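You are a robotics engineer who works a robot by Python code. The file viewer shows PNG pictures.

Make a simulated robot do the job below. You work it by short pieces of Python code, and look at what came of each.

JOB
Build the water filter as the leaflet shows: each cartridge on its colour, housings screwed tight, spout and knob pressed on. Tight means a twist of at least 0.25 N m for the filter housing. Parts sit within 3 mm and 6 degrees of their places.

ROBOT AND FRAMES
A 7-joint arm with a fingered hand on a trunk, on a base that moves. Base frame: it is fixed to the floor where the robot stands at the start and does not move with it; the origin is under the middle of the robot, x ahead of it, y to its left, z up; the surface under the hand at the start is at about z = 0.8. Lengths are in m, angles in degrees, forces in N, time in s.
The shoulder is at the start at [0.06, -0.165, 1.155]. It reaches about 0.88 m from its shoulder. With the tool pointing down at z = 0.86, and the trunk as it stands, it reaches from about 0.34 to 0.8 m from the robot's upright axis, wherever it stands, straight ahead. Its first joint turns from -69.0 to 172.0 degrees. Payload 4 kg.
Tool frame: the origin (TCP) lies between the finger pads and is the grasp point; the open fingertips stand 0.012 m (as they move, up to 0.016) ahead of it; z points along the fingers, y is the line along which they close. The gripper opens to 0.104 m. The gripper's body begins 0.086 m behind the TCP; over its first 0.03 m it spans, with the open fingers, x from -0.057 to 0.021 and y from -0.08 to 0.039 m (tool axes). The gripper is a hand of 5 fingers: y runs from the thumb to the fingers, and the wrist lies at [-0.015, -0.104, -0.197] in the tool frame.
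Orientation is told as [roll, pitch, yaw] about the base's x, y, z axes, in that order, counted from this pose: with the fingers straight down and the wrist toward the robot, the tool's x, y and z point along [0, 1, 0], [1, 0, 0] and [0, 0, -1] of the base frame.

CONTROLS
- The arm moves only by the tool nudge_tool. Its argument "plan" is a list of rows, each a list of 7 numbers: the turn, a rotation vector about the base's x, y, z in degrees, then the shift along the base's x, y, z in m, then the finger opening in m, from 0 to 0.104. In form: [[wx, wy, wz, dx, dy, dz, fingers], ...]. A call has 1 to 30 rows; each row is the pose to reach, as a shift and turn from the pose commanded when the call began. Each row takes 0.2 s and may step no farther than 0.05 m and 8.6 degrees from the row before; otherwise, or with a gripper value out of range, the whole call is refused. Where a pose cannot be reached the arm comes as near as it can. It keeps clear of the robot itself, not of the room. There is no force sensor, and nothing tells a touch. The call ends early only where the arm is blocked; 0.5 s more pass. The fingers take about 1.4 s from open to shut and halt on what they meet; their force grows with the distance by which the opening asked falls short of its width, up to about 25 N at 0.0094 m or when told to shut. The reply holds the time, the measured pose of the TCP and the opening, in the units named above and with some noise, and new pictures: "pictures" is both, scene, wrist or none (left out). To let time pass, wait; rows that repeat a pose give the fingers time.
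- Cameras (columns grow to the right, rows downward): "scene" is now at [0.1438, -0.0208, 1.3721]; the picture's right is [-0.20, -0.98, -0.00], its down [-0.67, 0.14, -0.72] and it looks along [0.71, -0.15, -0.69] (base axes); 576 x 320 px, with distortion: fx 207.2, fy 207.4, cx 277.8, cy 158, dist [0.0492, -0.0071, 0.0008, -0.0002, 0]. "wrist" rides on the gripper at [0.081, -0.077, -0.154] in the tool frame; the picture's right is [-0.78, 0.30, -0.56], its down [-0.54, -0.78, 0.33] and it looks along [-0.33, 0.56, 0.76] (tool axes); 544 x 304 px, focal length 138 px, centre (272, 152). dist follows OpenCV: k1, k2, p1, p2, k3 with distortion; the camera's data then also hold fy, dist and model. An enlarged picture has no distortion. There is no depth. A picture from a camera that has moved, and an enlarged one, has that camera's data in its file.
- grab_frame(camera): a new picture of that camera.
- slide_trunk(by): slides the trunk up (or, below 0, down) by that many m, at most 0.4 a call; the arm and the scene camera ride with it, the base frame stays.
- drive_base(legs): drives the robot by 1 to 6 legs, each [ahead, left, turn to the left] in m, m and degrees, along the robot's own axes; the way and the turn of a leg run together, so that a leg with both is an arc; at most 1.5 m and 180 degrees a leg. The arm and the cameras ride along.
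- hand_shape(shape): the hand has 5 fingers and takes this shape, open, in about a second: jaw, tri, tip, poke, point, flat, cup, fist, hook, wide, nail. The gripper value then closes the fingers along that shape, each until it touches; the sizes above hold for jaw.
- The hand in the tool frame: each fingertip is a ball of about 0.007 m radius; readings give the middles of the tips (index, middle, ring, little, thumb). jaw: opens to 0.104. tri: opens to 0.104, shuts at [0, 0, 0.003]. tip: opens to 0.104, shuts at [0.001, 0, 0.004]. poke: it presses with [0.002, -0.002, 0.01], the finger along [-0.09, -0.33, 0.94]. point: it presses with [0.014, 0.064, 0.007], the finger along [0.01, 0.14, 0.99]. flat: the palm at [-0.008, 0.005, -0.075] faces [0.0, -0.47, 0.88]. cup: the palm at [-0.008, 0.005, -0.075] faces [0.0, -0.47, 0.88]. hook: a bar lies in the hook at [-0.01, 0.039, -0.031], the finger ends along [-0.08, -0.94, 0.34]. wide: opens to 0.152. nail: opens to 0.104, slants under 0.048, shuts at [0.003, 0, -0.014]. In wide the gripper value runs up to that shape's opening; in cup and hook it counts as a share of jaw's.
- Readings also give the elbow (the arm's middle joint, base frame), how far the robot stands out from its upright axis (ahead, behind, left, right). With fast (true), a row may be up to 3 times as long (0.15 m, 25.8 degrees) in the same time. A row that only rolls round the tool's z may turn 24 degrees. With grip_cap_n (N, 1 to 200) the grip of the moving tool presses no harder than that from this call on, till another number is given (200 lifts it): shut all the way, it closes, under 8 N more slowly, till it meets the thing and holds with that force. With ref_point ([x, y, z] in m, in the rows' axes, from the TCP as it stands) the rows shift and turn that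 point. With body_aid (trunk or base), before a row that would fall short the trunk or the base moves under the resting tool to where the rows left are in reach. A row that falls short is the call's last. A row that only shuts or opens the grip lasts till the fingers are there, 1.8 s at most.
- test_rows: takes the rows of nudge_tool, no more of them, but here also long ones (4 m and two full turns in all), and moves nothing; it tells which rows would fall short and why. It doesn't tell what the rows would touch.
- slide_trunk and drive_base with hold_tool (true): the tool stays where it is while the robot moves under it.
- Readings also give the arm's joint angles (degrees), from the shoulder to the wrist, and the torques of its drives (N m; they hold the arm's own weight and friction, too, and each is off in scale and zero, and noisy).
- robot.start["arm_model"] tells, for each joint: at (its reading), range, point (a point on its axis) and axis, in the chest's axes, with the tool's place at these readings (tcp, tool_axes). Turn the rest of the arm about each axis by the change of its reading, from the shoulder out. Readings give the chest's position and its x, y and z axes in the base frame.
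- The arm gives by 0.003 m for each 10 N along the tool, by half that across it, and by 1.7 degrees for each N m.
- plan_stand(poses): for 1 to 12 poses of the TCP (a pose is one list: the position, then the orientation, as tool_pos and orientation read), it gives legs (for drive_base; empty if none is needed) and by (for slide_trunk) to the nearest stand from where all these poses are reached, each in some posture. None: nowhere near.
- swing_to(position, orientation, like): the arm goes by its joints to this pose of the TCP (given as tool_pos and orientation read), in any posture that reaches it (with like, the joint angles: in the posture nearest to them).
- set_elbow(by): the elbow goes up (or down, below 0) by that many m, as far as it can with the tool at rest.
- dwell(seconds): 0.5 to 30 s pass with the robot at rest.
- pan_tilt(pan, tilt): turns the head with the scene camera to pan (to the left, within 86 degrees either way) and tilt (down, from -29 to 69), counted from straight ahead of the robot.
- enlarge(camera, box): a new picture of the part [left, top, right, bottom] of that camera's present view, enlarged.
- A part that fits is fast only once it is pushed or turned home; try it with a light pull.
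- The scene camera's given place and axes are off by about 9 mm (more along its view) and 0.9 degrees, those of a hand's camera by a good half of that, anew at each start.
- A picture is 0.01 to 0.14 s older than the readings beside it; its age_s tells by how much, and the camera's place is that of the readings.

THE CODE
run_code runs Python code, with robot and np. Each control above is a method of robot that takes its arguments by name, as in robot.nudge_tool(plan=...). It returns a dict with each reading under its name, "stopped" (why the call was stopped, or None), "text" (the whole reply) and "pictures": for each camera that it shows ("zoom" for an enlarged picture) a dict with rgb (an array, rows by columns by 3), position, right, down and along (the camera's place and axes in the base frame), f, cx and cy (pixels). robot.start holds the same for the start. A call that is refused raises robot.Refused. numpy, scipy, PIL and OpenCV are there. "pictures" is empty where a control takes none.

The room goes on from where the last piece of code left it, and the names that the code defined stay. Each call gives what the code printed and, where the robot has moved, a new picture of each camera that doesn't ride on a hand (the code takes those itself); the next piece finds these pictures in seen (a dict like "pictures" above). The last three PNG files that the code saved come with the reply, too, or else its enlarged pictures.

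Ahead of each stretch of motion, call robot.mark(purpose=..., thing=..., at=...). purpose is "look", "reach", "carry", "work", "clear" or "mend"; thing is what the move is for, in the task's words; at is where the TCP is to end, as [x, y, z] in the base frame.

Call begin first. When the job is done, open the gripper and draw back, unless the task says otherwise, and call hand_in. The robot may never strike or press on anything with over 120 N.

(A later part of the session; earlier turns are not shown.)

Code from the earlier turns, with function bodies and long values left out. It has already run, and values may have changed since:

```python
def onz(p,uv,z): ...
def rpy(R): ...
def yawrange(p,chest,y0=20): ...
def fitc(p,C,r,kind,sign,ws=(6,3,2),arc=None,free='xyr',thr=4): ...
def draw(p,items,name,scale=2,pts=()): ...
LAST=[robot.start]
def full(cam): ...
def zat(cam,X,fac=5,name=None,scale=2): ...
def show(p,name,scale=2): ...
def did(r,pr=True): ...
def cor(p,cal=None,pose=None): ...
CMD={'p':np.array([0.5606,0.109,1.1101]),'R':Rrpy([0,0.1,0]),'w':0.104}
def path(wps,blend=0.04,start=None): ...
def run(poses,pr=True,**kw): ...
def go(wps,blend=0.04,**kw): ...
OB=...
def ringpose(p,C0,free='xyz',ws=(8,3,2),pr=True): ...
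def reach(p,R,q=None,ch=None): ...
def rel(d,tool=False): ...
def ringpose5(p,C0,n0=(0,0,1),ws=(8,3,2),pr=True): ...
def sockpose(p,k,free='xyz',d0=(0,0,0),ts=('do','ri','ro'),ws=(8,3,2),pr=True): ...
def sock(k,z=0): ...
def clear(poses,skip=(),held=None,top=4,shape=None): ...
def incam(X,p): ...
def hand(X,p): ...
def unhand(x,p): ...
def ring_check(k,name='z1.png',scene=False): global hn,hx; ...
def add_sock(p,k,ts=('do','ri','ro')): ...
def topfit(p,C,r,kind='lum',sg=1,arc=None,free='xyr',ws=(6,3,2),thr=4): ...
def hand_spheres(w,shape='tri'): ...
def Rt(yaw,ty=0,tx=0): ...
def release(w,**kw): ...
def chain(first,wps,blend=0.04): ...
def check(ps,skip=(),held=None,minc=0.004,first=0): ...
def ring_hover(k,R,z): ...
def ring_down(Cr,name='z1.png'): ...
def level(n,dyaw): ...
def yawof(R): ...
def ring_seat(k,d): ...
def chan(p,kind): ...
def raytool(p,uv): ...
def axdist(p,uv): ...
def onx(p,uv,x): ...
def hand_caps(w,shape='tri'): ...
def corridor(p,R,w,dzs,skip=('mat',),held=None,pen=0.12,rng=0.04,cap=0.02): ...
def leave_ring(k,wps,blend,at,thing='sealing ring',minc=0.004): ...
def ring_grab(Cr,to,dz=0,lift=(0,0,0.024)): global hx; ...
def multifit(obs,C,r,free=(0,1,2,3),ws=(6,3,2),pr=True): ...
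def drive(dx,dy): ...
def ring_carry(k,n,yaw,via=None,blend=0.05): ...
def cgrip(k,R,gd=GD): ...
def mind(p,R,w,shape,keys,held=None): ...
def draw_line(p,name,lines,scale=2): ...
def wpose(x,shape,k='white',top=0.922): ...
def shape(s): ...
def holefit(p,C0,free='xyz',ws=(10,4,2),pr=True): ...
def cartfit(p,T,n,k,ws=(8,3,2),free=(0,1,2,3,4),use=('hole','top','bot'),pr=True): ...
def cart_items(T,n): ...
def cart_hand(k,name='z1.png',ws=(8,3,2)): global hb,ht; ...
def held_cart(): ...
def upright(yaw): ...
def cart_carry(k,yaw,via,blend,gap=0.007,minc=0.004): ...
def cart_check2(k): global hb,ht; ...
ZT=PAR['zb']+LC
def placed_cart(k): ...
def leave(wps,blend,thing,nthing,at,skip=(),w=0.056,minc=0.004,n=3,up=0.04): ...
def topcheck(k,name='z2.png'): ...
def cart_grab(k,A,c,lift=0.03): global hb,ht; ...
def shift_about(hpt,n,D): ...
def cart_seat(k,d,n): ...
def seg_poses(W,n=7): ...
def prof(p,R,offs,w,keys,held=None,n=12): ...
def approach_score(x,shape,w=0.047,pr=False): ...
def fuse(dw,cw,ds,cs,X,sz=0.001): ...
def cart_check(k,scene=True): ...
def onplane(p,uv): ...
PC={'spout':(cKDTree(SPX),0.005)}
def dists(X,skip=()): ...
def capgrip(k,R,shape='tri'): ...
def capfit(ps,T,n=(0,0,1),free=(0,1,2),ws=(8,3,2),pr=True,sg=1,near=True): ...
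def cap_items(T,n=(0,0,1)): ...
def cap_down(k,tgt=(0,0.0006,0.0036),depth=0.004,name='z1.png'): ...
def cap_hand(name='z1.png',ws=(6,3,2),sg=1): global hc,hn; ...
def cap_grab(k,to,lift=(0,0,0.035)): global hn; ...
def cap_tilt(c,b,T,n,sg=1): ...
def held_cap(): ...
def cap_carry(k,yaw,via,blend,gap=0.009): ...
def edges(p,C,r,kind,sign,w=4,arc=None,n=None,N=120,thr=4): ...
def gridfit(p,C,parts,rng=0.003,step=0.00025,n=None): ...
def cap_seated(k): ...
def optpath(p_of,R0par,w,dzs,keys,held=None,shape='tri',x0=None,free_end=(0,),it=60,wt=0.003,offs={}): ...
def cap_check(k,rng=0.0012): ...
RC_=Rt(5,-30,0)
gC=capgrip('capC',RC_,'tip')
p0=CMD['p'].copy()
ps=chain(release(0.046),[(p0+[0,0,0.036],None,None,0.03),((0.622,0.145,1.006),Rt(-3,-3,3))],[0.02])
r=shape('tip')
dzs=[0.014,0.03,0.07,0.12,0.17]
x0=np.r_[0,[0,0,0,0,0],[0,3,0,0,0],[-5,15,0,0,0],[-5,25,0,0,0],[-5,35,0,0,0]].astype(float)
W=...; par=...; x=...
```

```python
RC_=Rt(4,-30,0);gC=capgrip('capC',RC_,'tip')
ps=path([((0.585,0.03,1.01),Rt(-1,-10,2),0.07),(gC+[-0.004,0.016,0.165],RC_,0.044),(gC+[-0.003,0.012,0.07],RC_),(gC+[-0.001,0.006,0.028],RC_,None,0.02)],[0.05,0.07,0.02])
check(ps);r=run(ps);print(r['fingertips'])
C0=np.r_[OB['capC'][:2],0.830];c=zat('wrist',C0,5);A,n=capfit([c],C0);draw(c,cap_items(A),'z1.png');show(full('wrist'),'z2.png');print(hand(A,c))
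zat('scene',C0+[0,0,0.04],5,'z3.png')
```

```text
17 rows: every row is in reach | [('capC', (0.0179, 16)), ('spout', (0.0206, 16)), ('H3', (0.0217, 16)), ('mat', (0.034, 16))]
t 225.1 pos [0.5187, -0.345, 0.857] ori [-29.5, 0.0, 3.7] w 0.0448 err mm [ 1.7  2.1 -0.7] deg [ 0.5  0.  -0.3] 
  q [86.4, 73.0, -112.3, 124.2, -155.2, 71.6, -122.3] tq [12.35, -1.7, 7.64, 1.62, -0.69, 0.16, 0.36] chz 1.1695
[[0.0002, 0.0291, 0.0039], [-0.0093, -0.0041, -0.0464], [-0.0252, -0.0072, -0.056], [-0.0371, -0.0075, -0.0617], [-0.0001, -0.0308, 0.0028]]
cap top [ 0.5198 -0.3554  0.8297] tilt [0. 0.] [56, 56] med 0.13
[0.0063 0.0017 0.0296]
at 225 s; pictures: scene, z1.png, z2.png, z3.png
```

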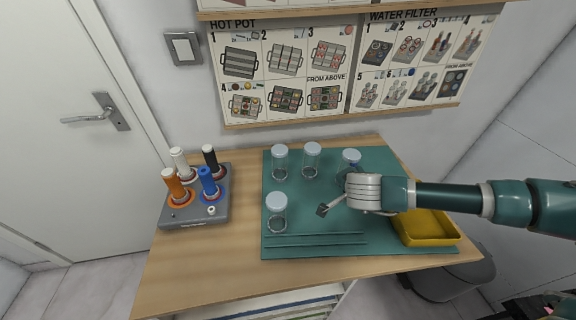

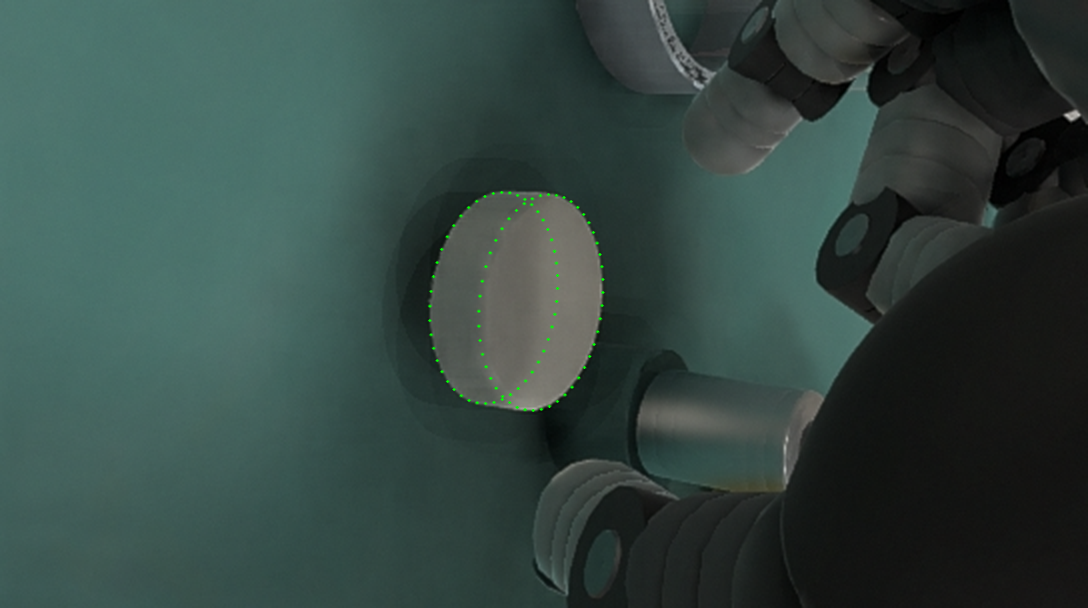

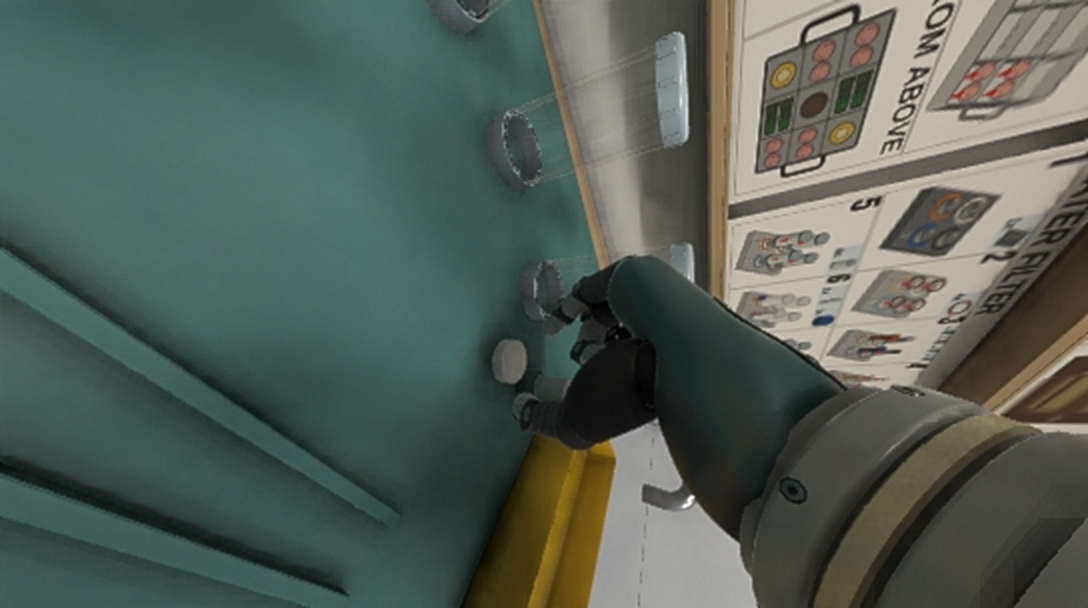

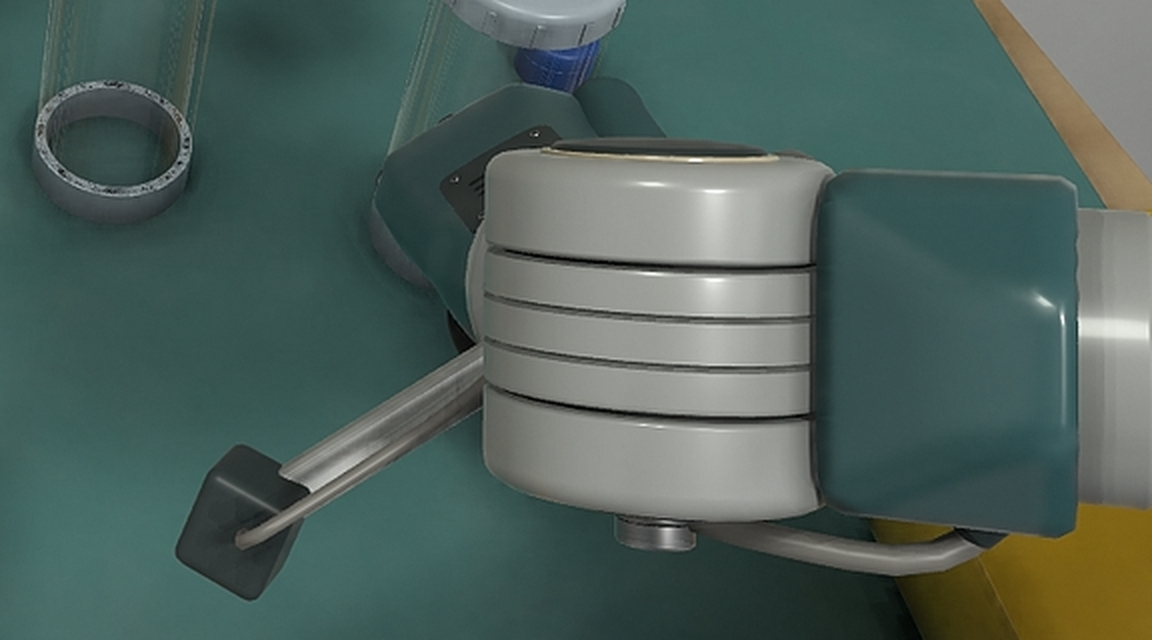

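```python
r=LAST[0];print([k for k in r if k not in('text','pictures')]);el=np.array(r['elbow'] if 'elbow' in r else r[[k for k in r if 'elbow' in k][0]]);wr=CMD['p']+CMD['R']@[-0.015,-0.104,-0.197]
X=np.linspace(wr,el,40)-[0,0,0.028];print(el,wr,PC['spout'][0].query(X)[0].min())
SP1=zat('wrist',np.array([0.5216,-0.3993,0.85]),4,'z2.png')
if PC['spout'][0].query(X)[0].min()>0.065:
    e,hc=cap_down('capC',tgt=(0.0003,-0.0005,0.0036));print(hc)
```

```text
['stopped', 'time_s', 'tool_pos', 'orientation', 'width', 'shape', 'fingertips', 'joint angles', 'joint torques', 'elbow', "joints allow a turn about the tool's z of", 'trunk travel left (down, up)', 'robot x, y, heading', 'stands out', 'chest position', 'chest axes', 'head pan, tilt']
[ 0.2153 -0.494   1.156 ] [ 0.4073 -0.2691  1.0358] 0.14931249778748723
t 226.5 pos [0.5206, -0.3523, 0.8279] ori [-29.5, 0.0, 3.7] w 0.0448 err mm [ 0.8  2.5 -0.3] deg [ 0.5  0.  -0.3] 
  q [82.8, 71.9, -113.4, 120.7, -159.0, 68.4, -119.7] tq [13.24, -1.15, 7.86, 1.6, -0.76, 0.1, 0.29] chz 1.1695
[[0.0002, 0.0291, 0.0039], [-0.0093, -0.0041, -0.0464], [-0.0252, -0.0072, -0.056], [-0.0371, -0.0075, -0.0617], [-0.0001, -0.0308, 0.0028]]
cap top [ 0.5194 -0.3547  0.8286] tilt [0. 0.] [56, 56] med 0.12
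off mm [-0.1  0.3 -0.2]
[-0.0013 -0.0006  0.0001]
at 227 s; pictures: scene, z2.png, z1.png
```

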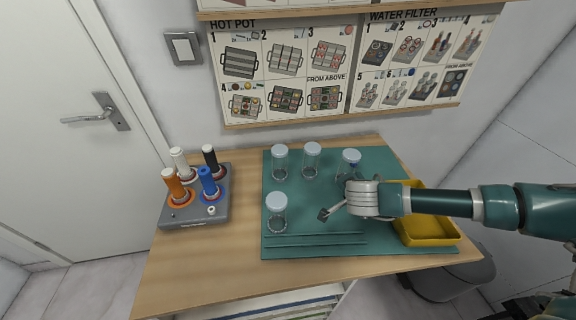

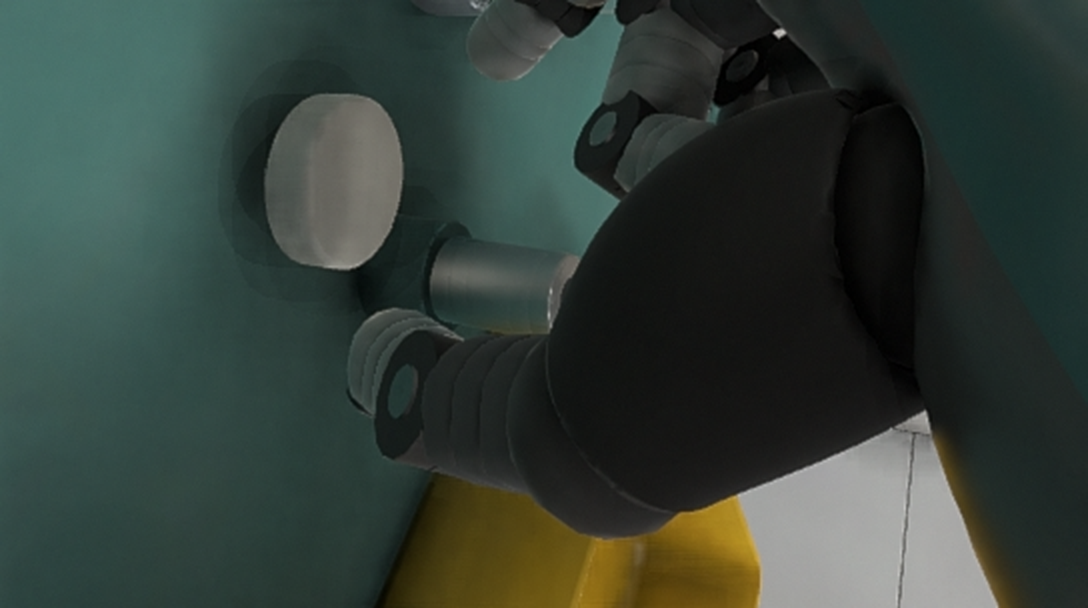

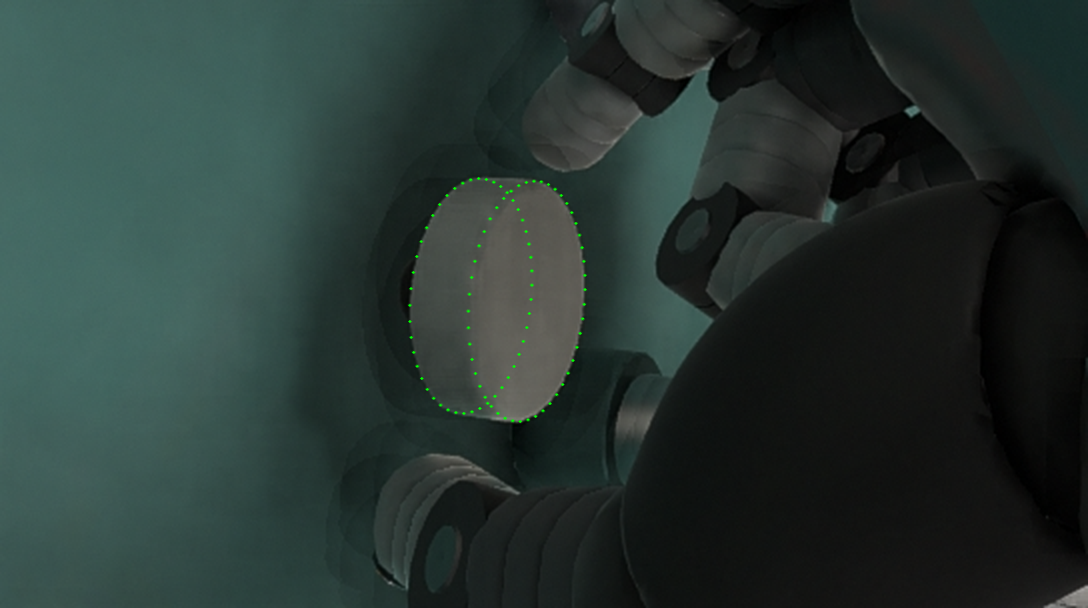

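```python
c,T,n=cap_grab('capC','blue',lift=(-0.002,0.01,0.04))
```

```text
t 228.0 pos [0.5206, -0.3523, 0.828] ori [-29.5, 0.0, 3.7] w 0.0258 err mm [ 0.8  2.5 -0.2] deg [ 0.5  0.  -0.3] 
  q [82.8, 71.9, -113.4, 120.7, -159.0, 68.4, -119.7] tq [13.26, -0.66, 8.01, 1.33, -0.64, 0.15, 0.23] chz 1.1695
[[-0.0001, 0.0199, 0.0036], [-0.0082, -0.0029, -0.0524], [-0.0245, -0.008, -0.06], [-0.0362, -0.0081, -0.066], [0.0002, -0.0211, 0.0027]]
t 229.1 pos [0.5182, -0.3447, 0.8682] ori [-29.5, 0.0, 3.7] w 0.0247 err mm [ 0.4  0.1 -0. ] deg [ 0.5  0.  -0.3] 
  q [86.6, 73.5, -110.5, 125.0, -153.7, 72.7, -123.8] tq [13.28, -1.53, 8.25, 1.02, -0.59, 0.16, 0.22] chz 1.1695
[[-0.0001, 0.0199, 0.0036], [-0.0083, -0.0017, -0.0595], [-0.025, -0.003, -0.0656], [-0.0376, -0.0047, -0.0707], [0.0002, -0.0211, 0.0027]]
cap top [ 0.5172 -0.3456  0.8693] tilt [-0.4 -0.2] [39, 44] med 0.11
in hand [-0.0015 -0.0008 -0.0008] [-0.4972 -0.0083 -0.8676]
at 229 s; pictures: scene, z1.png
```

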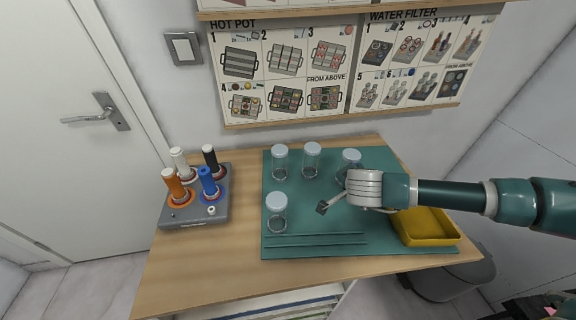

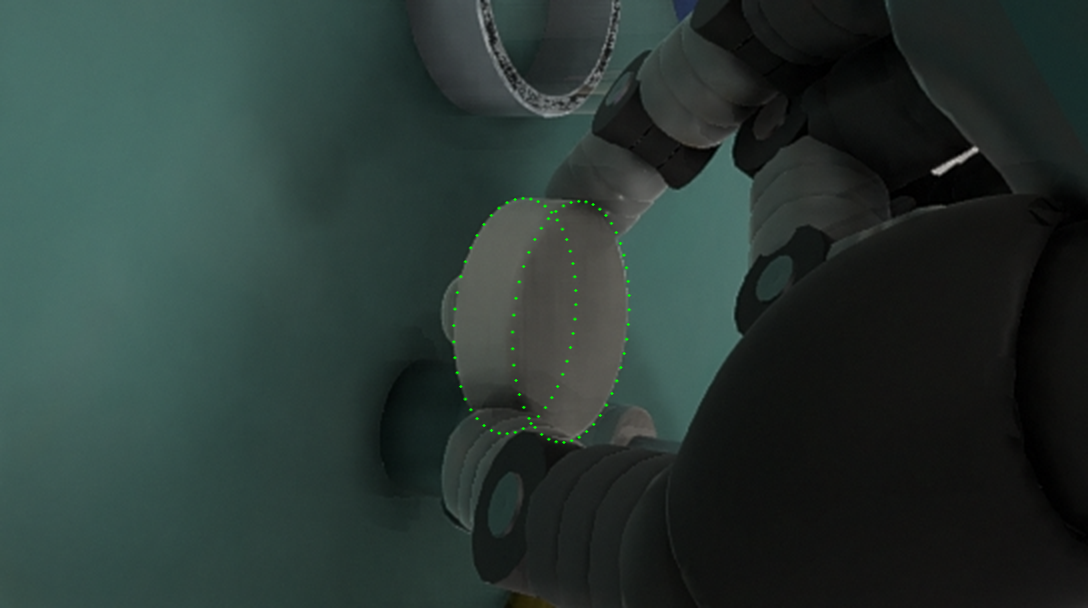

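```python
p0=CMD['p'].copy()
print(yawof(CMD['R']))
cap_carry('blue',yawof(CMD['R']),lambda p,R:[(p0+[-0.003,0.008,0.135],None),((0.58,-0.02,1.008),R)],[0.06,0.06,0.02])
d=cap_check('blue');print(LAST[0]['fingertips'])
```

```text
3.999999999999978
16 rows: every row is in reach | [('c_blue', (0.009, 15)), ('H3', (0.0213, 0)), ('spout', (0.0233, 0)), ('spoutfoot', (0.0367, 0))]
t 233.5 pos [0.6259, 0.0886, 0.9777] ori [-29.6, 0.5, 3.7] w 0.0247 err mm [0.3 0.2 0. ] deg [ 0.2  0.  -0.3] 
  q [95.5, -2.3, -98.4, 78.3, -125.9, 98.4, -114.6] tq [20.83, -1.82, 8.19, -0.86, -0.71, 0.1, 0.23] chz 1.1682
stub end - hole mm: wrist [-1.3  1.2 10.1] scene [-2.  -0.7 10.1] fused [-0.6 -0.3  8.9] | moved in hand [ 0.3 -0.5  0. ] hole-socket [ 1.3 -0.6  0. ] (np.float64(1.47), np.float64(1.87), np.float64(1.62), np.float64(2.7))
[[-0.0001, 0.0199, 0.0036], [-0.0083, -0.0017, -0.0595], [-0.025, -0.003, -0.0656], [-0.0376, -0.0047, -0.0707], [-0.0009, -0.0209, 0.0034]]
at 233 s; pictures: scene, z1.png, z2.png
```

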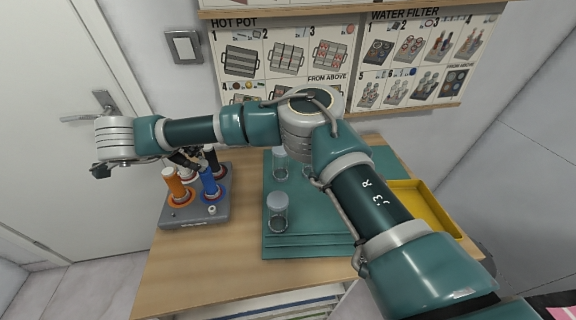

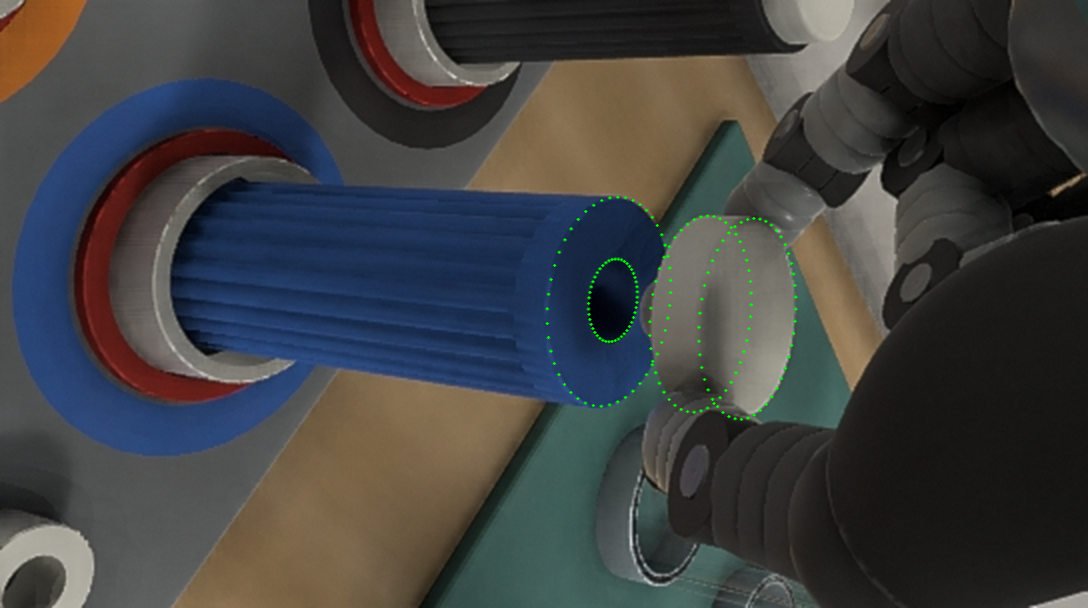

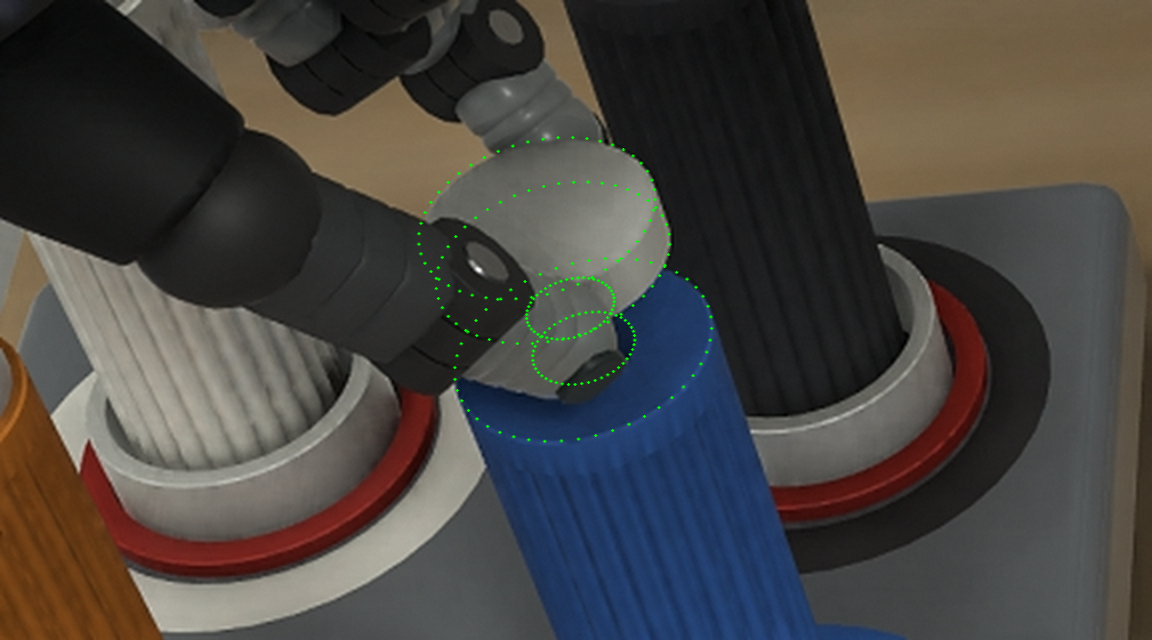

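```python
k='blue'
robot.mark(purpose='carry',thing='cartridge cap',at=list(map(float,rel([-d[0],-d[1],-d[2]-0.008]))))
r=go([(rel([-d[0],-d[1],-d[2]+0.003]),None,None,0.006),(rel([-d[0],-d[1],-d[2]-0.0075]),None,None,0.004)],0.002)
print(r['fingertips']);print(r["joints allow a turn about the tool's z of"]);_=zat('wrist',sock(k,ZT-0.015),4.2,'z1.png');_=zat('scene',sock(k,ZT+0.004),10,'z2.png')
_=zat('wrist',sock('orange',ZT),4,'z3.png') if False else None
```

```text
t 234.6 pos [0.6264, 0.0888, 0.9618] ori [-29.6, 0.5, 3.7] w 0.0247 err mm [0.2 0.1 0.5] deg [ 0.2  0.  -0.3] 
  q [90.2, -2.1, -95.6, 77.8, -131.8, 99.9, -115.8] tq [21.72, -2.12, 8.34, -0.4, -0.73, 0.15, 0.26] chz 1.172
[[-0.0001, 0.0199, 0.0036], [-0.0083, -0.0017, -0.0595], [-0.025, -0.003, -0.0656], [-0.0376, -0.0047, -0.0707], [-0.0009, -0.0209, 0.0034]]
[50.0, -50.0]
at 235 s; pictures: scene, z1.png, z2.png
```

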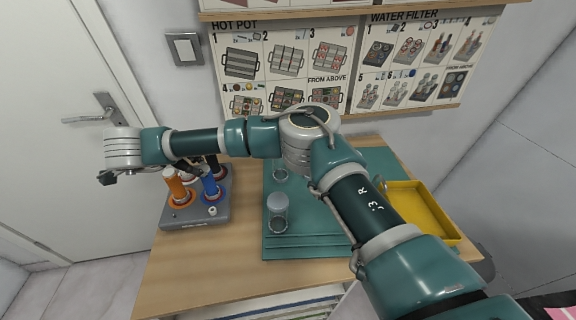

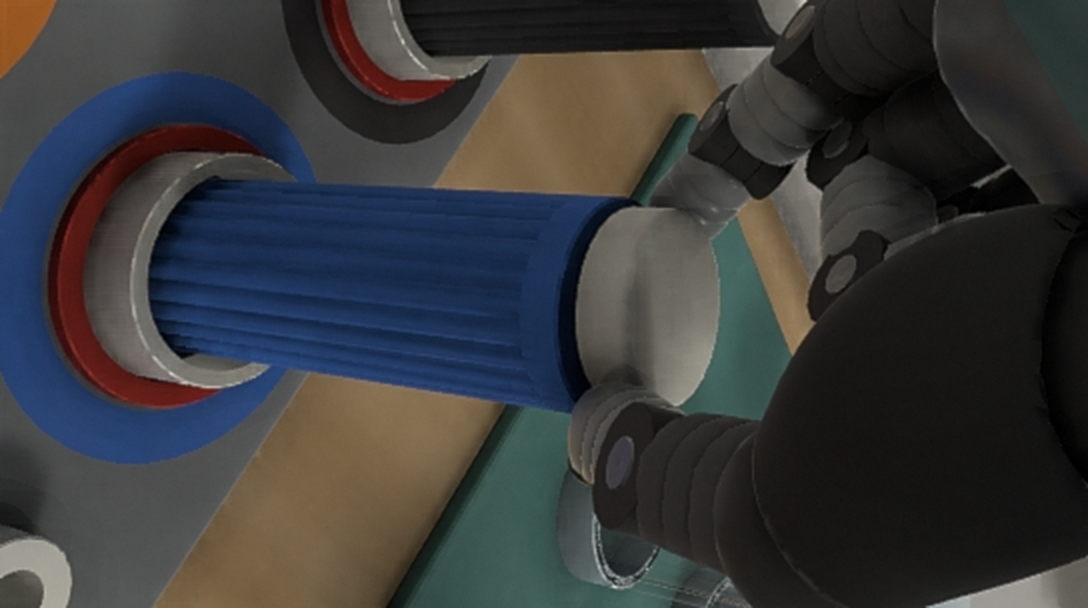

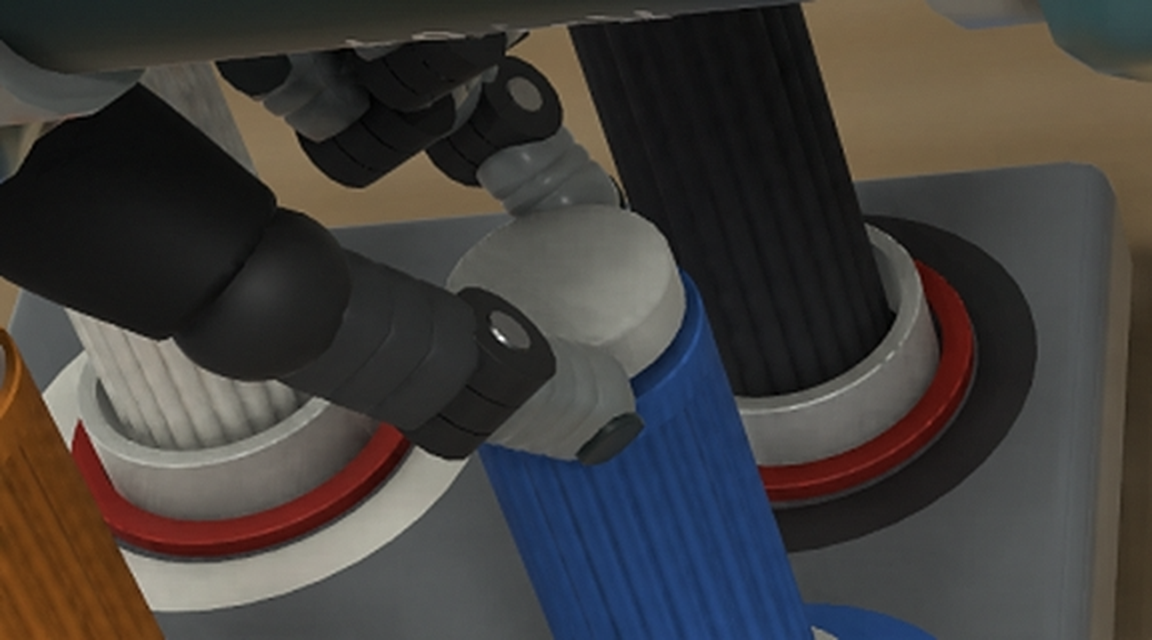

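```python
r=LAST[0];print(r['stands out'],r['robot x, y, heading'],r['chest position'],r['trunk travel left (down, up)'])
am=robot.start['arm_model'];print([j['range'] for j in am['joints']] if 'joints' in am else am)
for cy in (-0.012,0.07,0.15,0.22,0.30):
    ch=np.array([0.044,cy,1.172])
    print(cy,{k:yawrange(sock(k,0.975),ch,-10) for k in ('white','black','orange','blue')},{k:yawrange(np.r_[OB[k][:2],0.943],ch,-40) for k in ('H1','H2','H3','H4')})
```

```text
[0.631, 0.24, 0.24, 0.24] [0.0427, -0.0074, 0.2] [0.0436, -0.0094, 1.172] [-0.666, 0.244]
{'at': [95.78, 21.43, -69.36, 106.02, -116.46, 104.63, -104.22], 'range': [[-66.0, 170.0], [-23.0, 147.0], [-147.0, 147.0], [2.0, 144.0], [-164.0, 164.0], [-115.0, 115.0], [-172.0, 172.0]], 'point': [[0.0567, -0.0933, 0.0002], [0.0567, -0.1633, 0.0003], [0.1511, -0.2005, 0.0102], [0.3776, -0.27, 0.041], [0.4007, -0.1761, 0.0801], [0.4086, 0.0281, 0.1547], [0.4419, 0.028, 0.1109]], 'axis': [[0.0, -1.0, 0.0015], [0.1035, -0.0015, -0.9946], [0.9258, -0.3653, 0.0969], [-0.225, -0.3268, 0.9179], [0.0363, 0.9386, 0.3431], [-0.7714, 0.2445, -0.5875], [0.6055, -0.0017, -0.7958]], 'slides': [False, False, False, False, False, False, False], 'tcp': [0.514, 0.0427, -0.0421], 'tool_axes': [[0.0001, 1.0, -0.0021], [1.0, 0.0, 0.0047], [0.0047, -0.0021, -1.0]]}
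-0.012 {'white': [-25, 40], 'black': [-65, 40], 'orange': [-50, 55], 'blue': [-105, 55]} {'H1': [-145, 35], 'H2': [-165, 25], 'H3': [-300, 15], 'H4': [-295, 55]}
0.07 {'white': [-55, 40], 'black': [-90, 40], 'orange': [-95, 55], 'blue': [-145, 50]} {'H1': [-150, 25], 'H2': [-155, 15], 'H3': [-180, 5], 'H4': [-300, 45]}
0.15 {'white': [-80, 40], 'black': [-105, 35], 'orange': [-130, 50], 'blue': [-300, 45]} {'H1': [-150, 15], 'H2': [-145, 5], 'H3': [-155, -10], 'H4': [-300, 30]}
0.22 {'white': [-95, 35], 'black': [-115, 30], 'orange': [-300, 45], 'blue': [-300, 35]} {'H1': [-140, 5], 'H2': [-130, -5], 'H3': [-135, -20], 'H4': [-300, 20]}
0.3 {'white': [-110, 30], 'black': [-120, 20], 'orange': [-300, 40], 'blue': [-300, 30]} {'H1': [-130, -5], 'H2': [-115, -15], 'H3': [-110, -30], 'H4': [-300, 10]}
at 235 s; pictures: none, as the robot has not moved
```

```python
OB['c_blue'][4]=0.9605
p0=CMD['p'].copy()
ps=chain(release(0.046),[(p0+[0,0.002,0.036],None,None,0.03),((0.618,0.05,1.02),Rt(-8,-4,0))],[0.02])
check(ps,first=2)
robot.mark(purpose='clear',thing='cartridge cap',at=list(map(float,ps[-1][0])));run(ps)
cap_seated('blue');pt=LAST[0]['head pan, tilt'];print(pt)
robot.mark(purpose='look',thing='floor beside the robot',at=list(map(float,CMD['p'])))
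r=did(robot.pan_tilt(pan=60,tilt=66),False);show(r['pictures']['scene'],'z3.png')
```

```text
8 rows: every row is in reach | [('c_blue', (0.0245, 0)), ('c_black', (0.0467, 0)), ('c_orange', (0.0731, 0)), ('c_white', (0.0871, 0))]
t 237.7 pos [0.6183, 0.0517, 1.021] ori [-3.4, 0.1, -8.2] w 0.0443 err mm [0.3 1.7 1. ] deg [ 0.6  0.  -0.2] 
  q [89.3, 14.8, -81.4, 94.3, -127.8, 98.1, -99.2] tq [21.09, -2.15, 9.29, 0.36, -0.58, -0.01, 0.27] chz 1.174
cap - seat mm [ 0.4  0.5 -0.6] [-0.8  2.   9.4] [ 1.3 -0.5  9.4]
[-11.8, 43.4]
at 240 s; pictures: scene, z1.png, z2.png, z3.png
```

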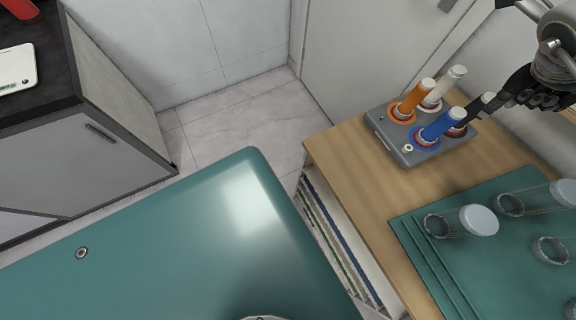

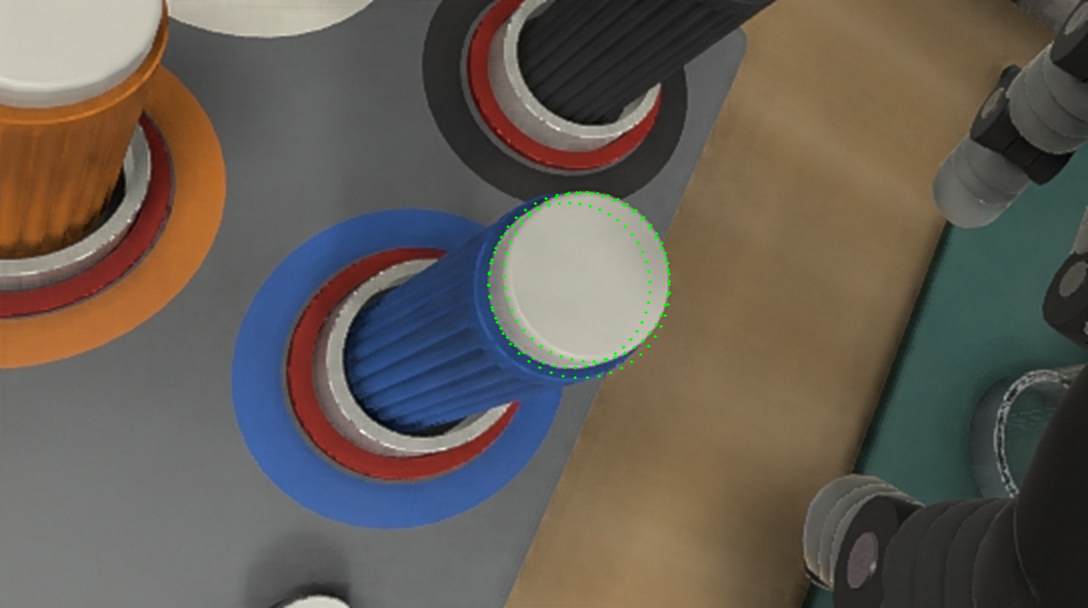

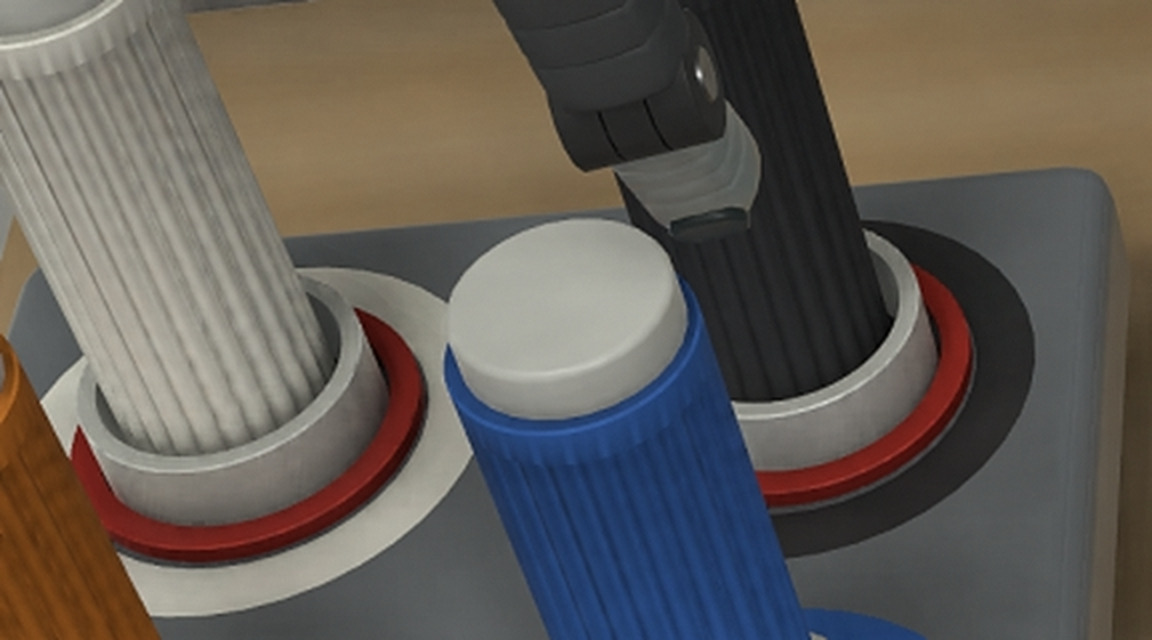

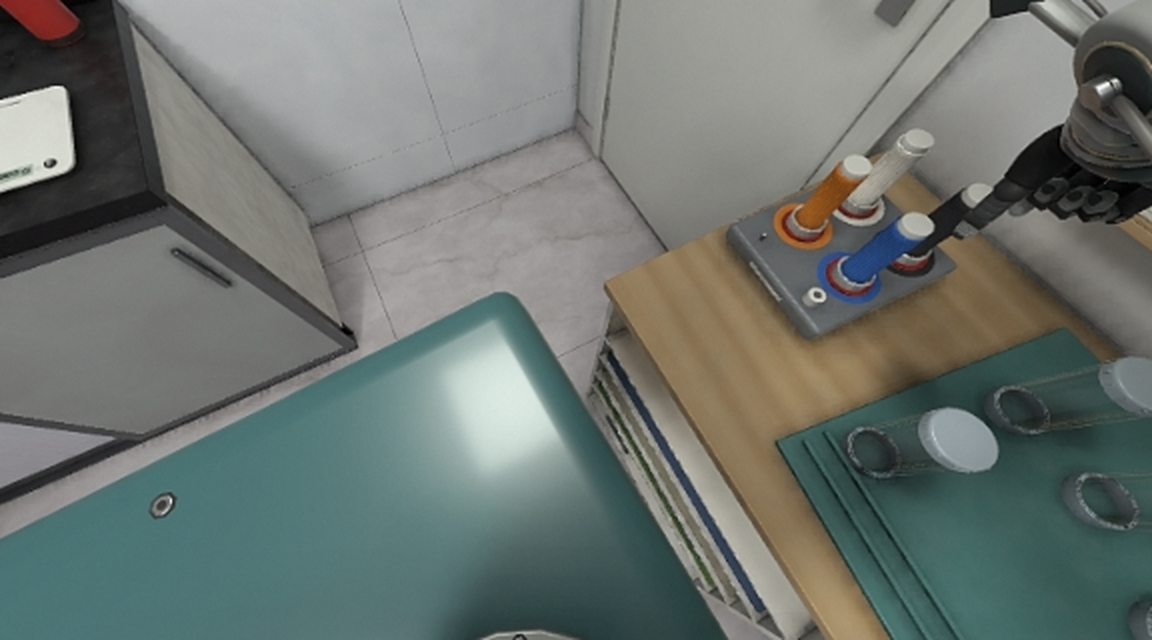

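```python
p=full('scene')
for uv,z in (((355,347),0),((140,440),0),((0,498),0),((315,228),0),((603,285),0.808),((575,128),0),((665,248),0)):
    print(uv,onz(cor(p),np.array(uv)/2,z).round(3))
```

```text
(355, 347) [-0.23   0.816  0.   ]
(140, 440) [-0.889  0.856  0.   ]
(0, 498) [-1.243  0.886  0.   ]
(315, 228) [-0.196  1.368  0.   ]
(603, 285) [0.339 0.261 0.808]
(575, 128) [0.958 1.307 0.   ]
(665, 248) [0.931 0.597 0.   ]
at 240 s; pictures: none, as the robot has not moved
```

```python
hA=np.r_[OB['H1'][:2],0.942]
robot.mark(purpose='reach',thing='filter housing',at=list(map(float,hA)))
did(robot.pan_tilt(pan=-15,tilt=44),False)
r=shape('tri');print(r['fingertips'])
r=did(robot.drive_base(legs=[[0,0.17,0]],hold_tool=True));print(r['robot x, y, heading'],(np.array(r['tool_pos'])-CMD['p'])*1e3,r['orientation'],rpy(CMD['R']))
for k in ('white','black','orange','blue'):
    b=zat('scene',sock(k,0.86),8);S=sockpose(b,k,free='xy')
_=zat('scene',np.array([0.67,0.13,0.9]),4,'z1.png')
```

```text
[[0.0077, 0.057, 0.0037], [-0.0092, 0.0541, 0.0043], [-0.0239, -0.0063, -0.0554], [-0.0362, -0.008, -0.0622], [-0.0005, -0.0595, 0.0023]]
t 246.5 pos [0.6189, 0.051, 1.0202] ori [-3.6, 0.0, -8.1] w 0.0968 stopped None 
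 q [88.3, 41.6, -80.0, 108.1, -125.1, 90.8, -109.8] chest [0.043, 0.1563, 1.1743]
[0.0418, 0.1562, -0.2] [0.9 1.  0.2] [-3.6, 0.0, -8.1] [-4.  0. -8.]
socket white shift mm [-0.1  0.1  0. ] {'do': 94, 'ri': 71, 'ro': 63} med 0.18
socket black shift mm [-0.4  0.2  0. ] {'do': 134, 'ri': 38, 'ro': 68} med 0.12
socket orange shift mm [-0.3  0.1  0. ] {'do': 170, 'ri': 138, 'ro': 140} med 0.18
socket blue shift mm [-0.2  0.1  0. ] {'do': 170, 'ri': 133, 'ro': 142} med 0.19
at 248 s; pictures: scene, z1.png
```

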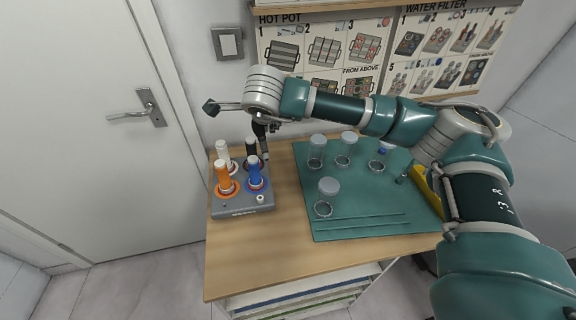

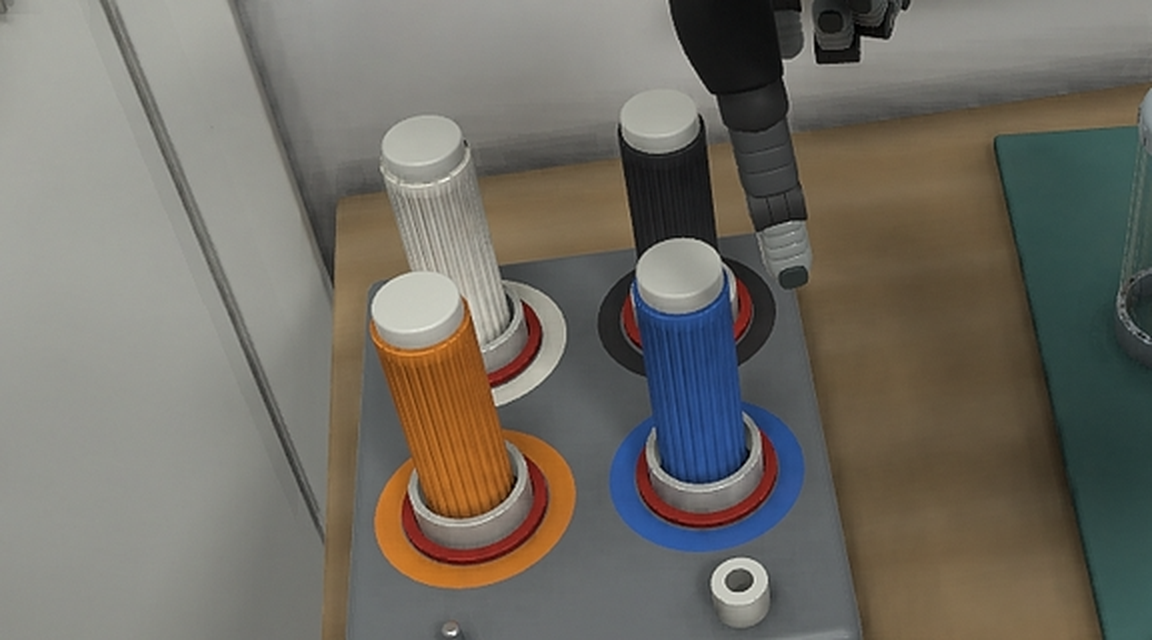

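```python
x4,y4=OB['H4'][:2]
b=zat('scene',np.array([x4,y4,0.82]),12);
f0=fitc(b,[x4,y4,0.811],0.0285,'red',1,arc=(-88,88),thr=3,free='xy');print(f0['C'],f0['n'],f0['rms'])
C=f0['C'];draw(b,[(C,0.0285),(C+[0,0,0.017],0.0285),(C+[0,0,0.017],0.0245)],'z1.png')
b2=zat('scene',np.array([x4,y4,0.94]),9);draw(b2,[(C+[0,0,0.122],0.0285),(C+[0,0,0.132],0.0285)],'z2.png')
z=robot.enlarge(camera='scene',box=[385,45,475,95])['pictures']['zoom'];show(z,'z3.png')
```

```text
[ 0.4851 -0.0977  0.811 ] 23 0.2663908375507424
at 251 s; pictures: z1.png, z2.png, z3.png
```

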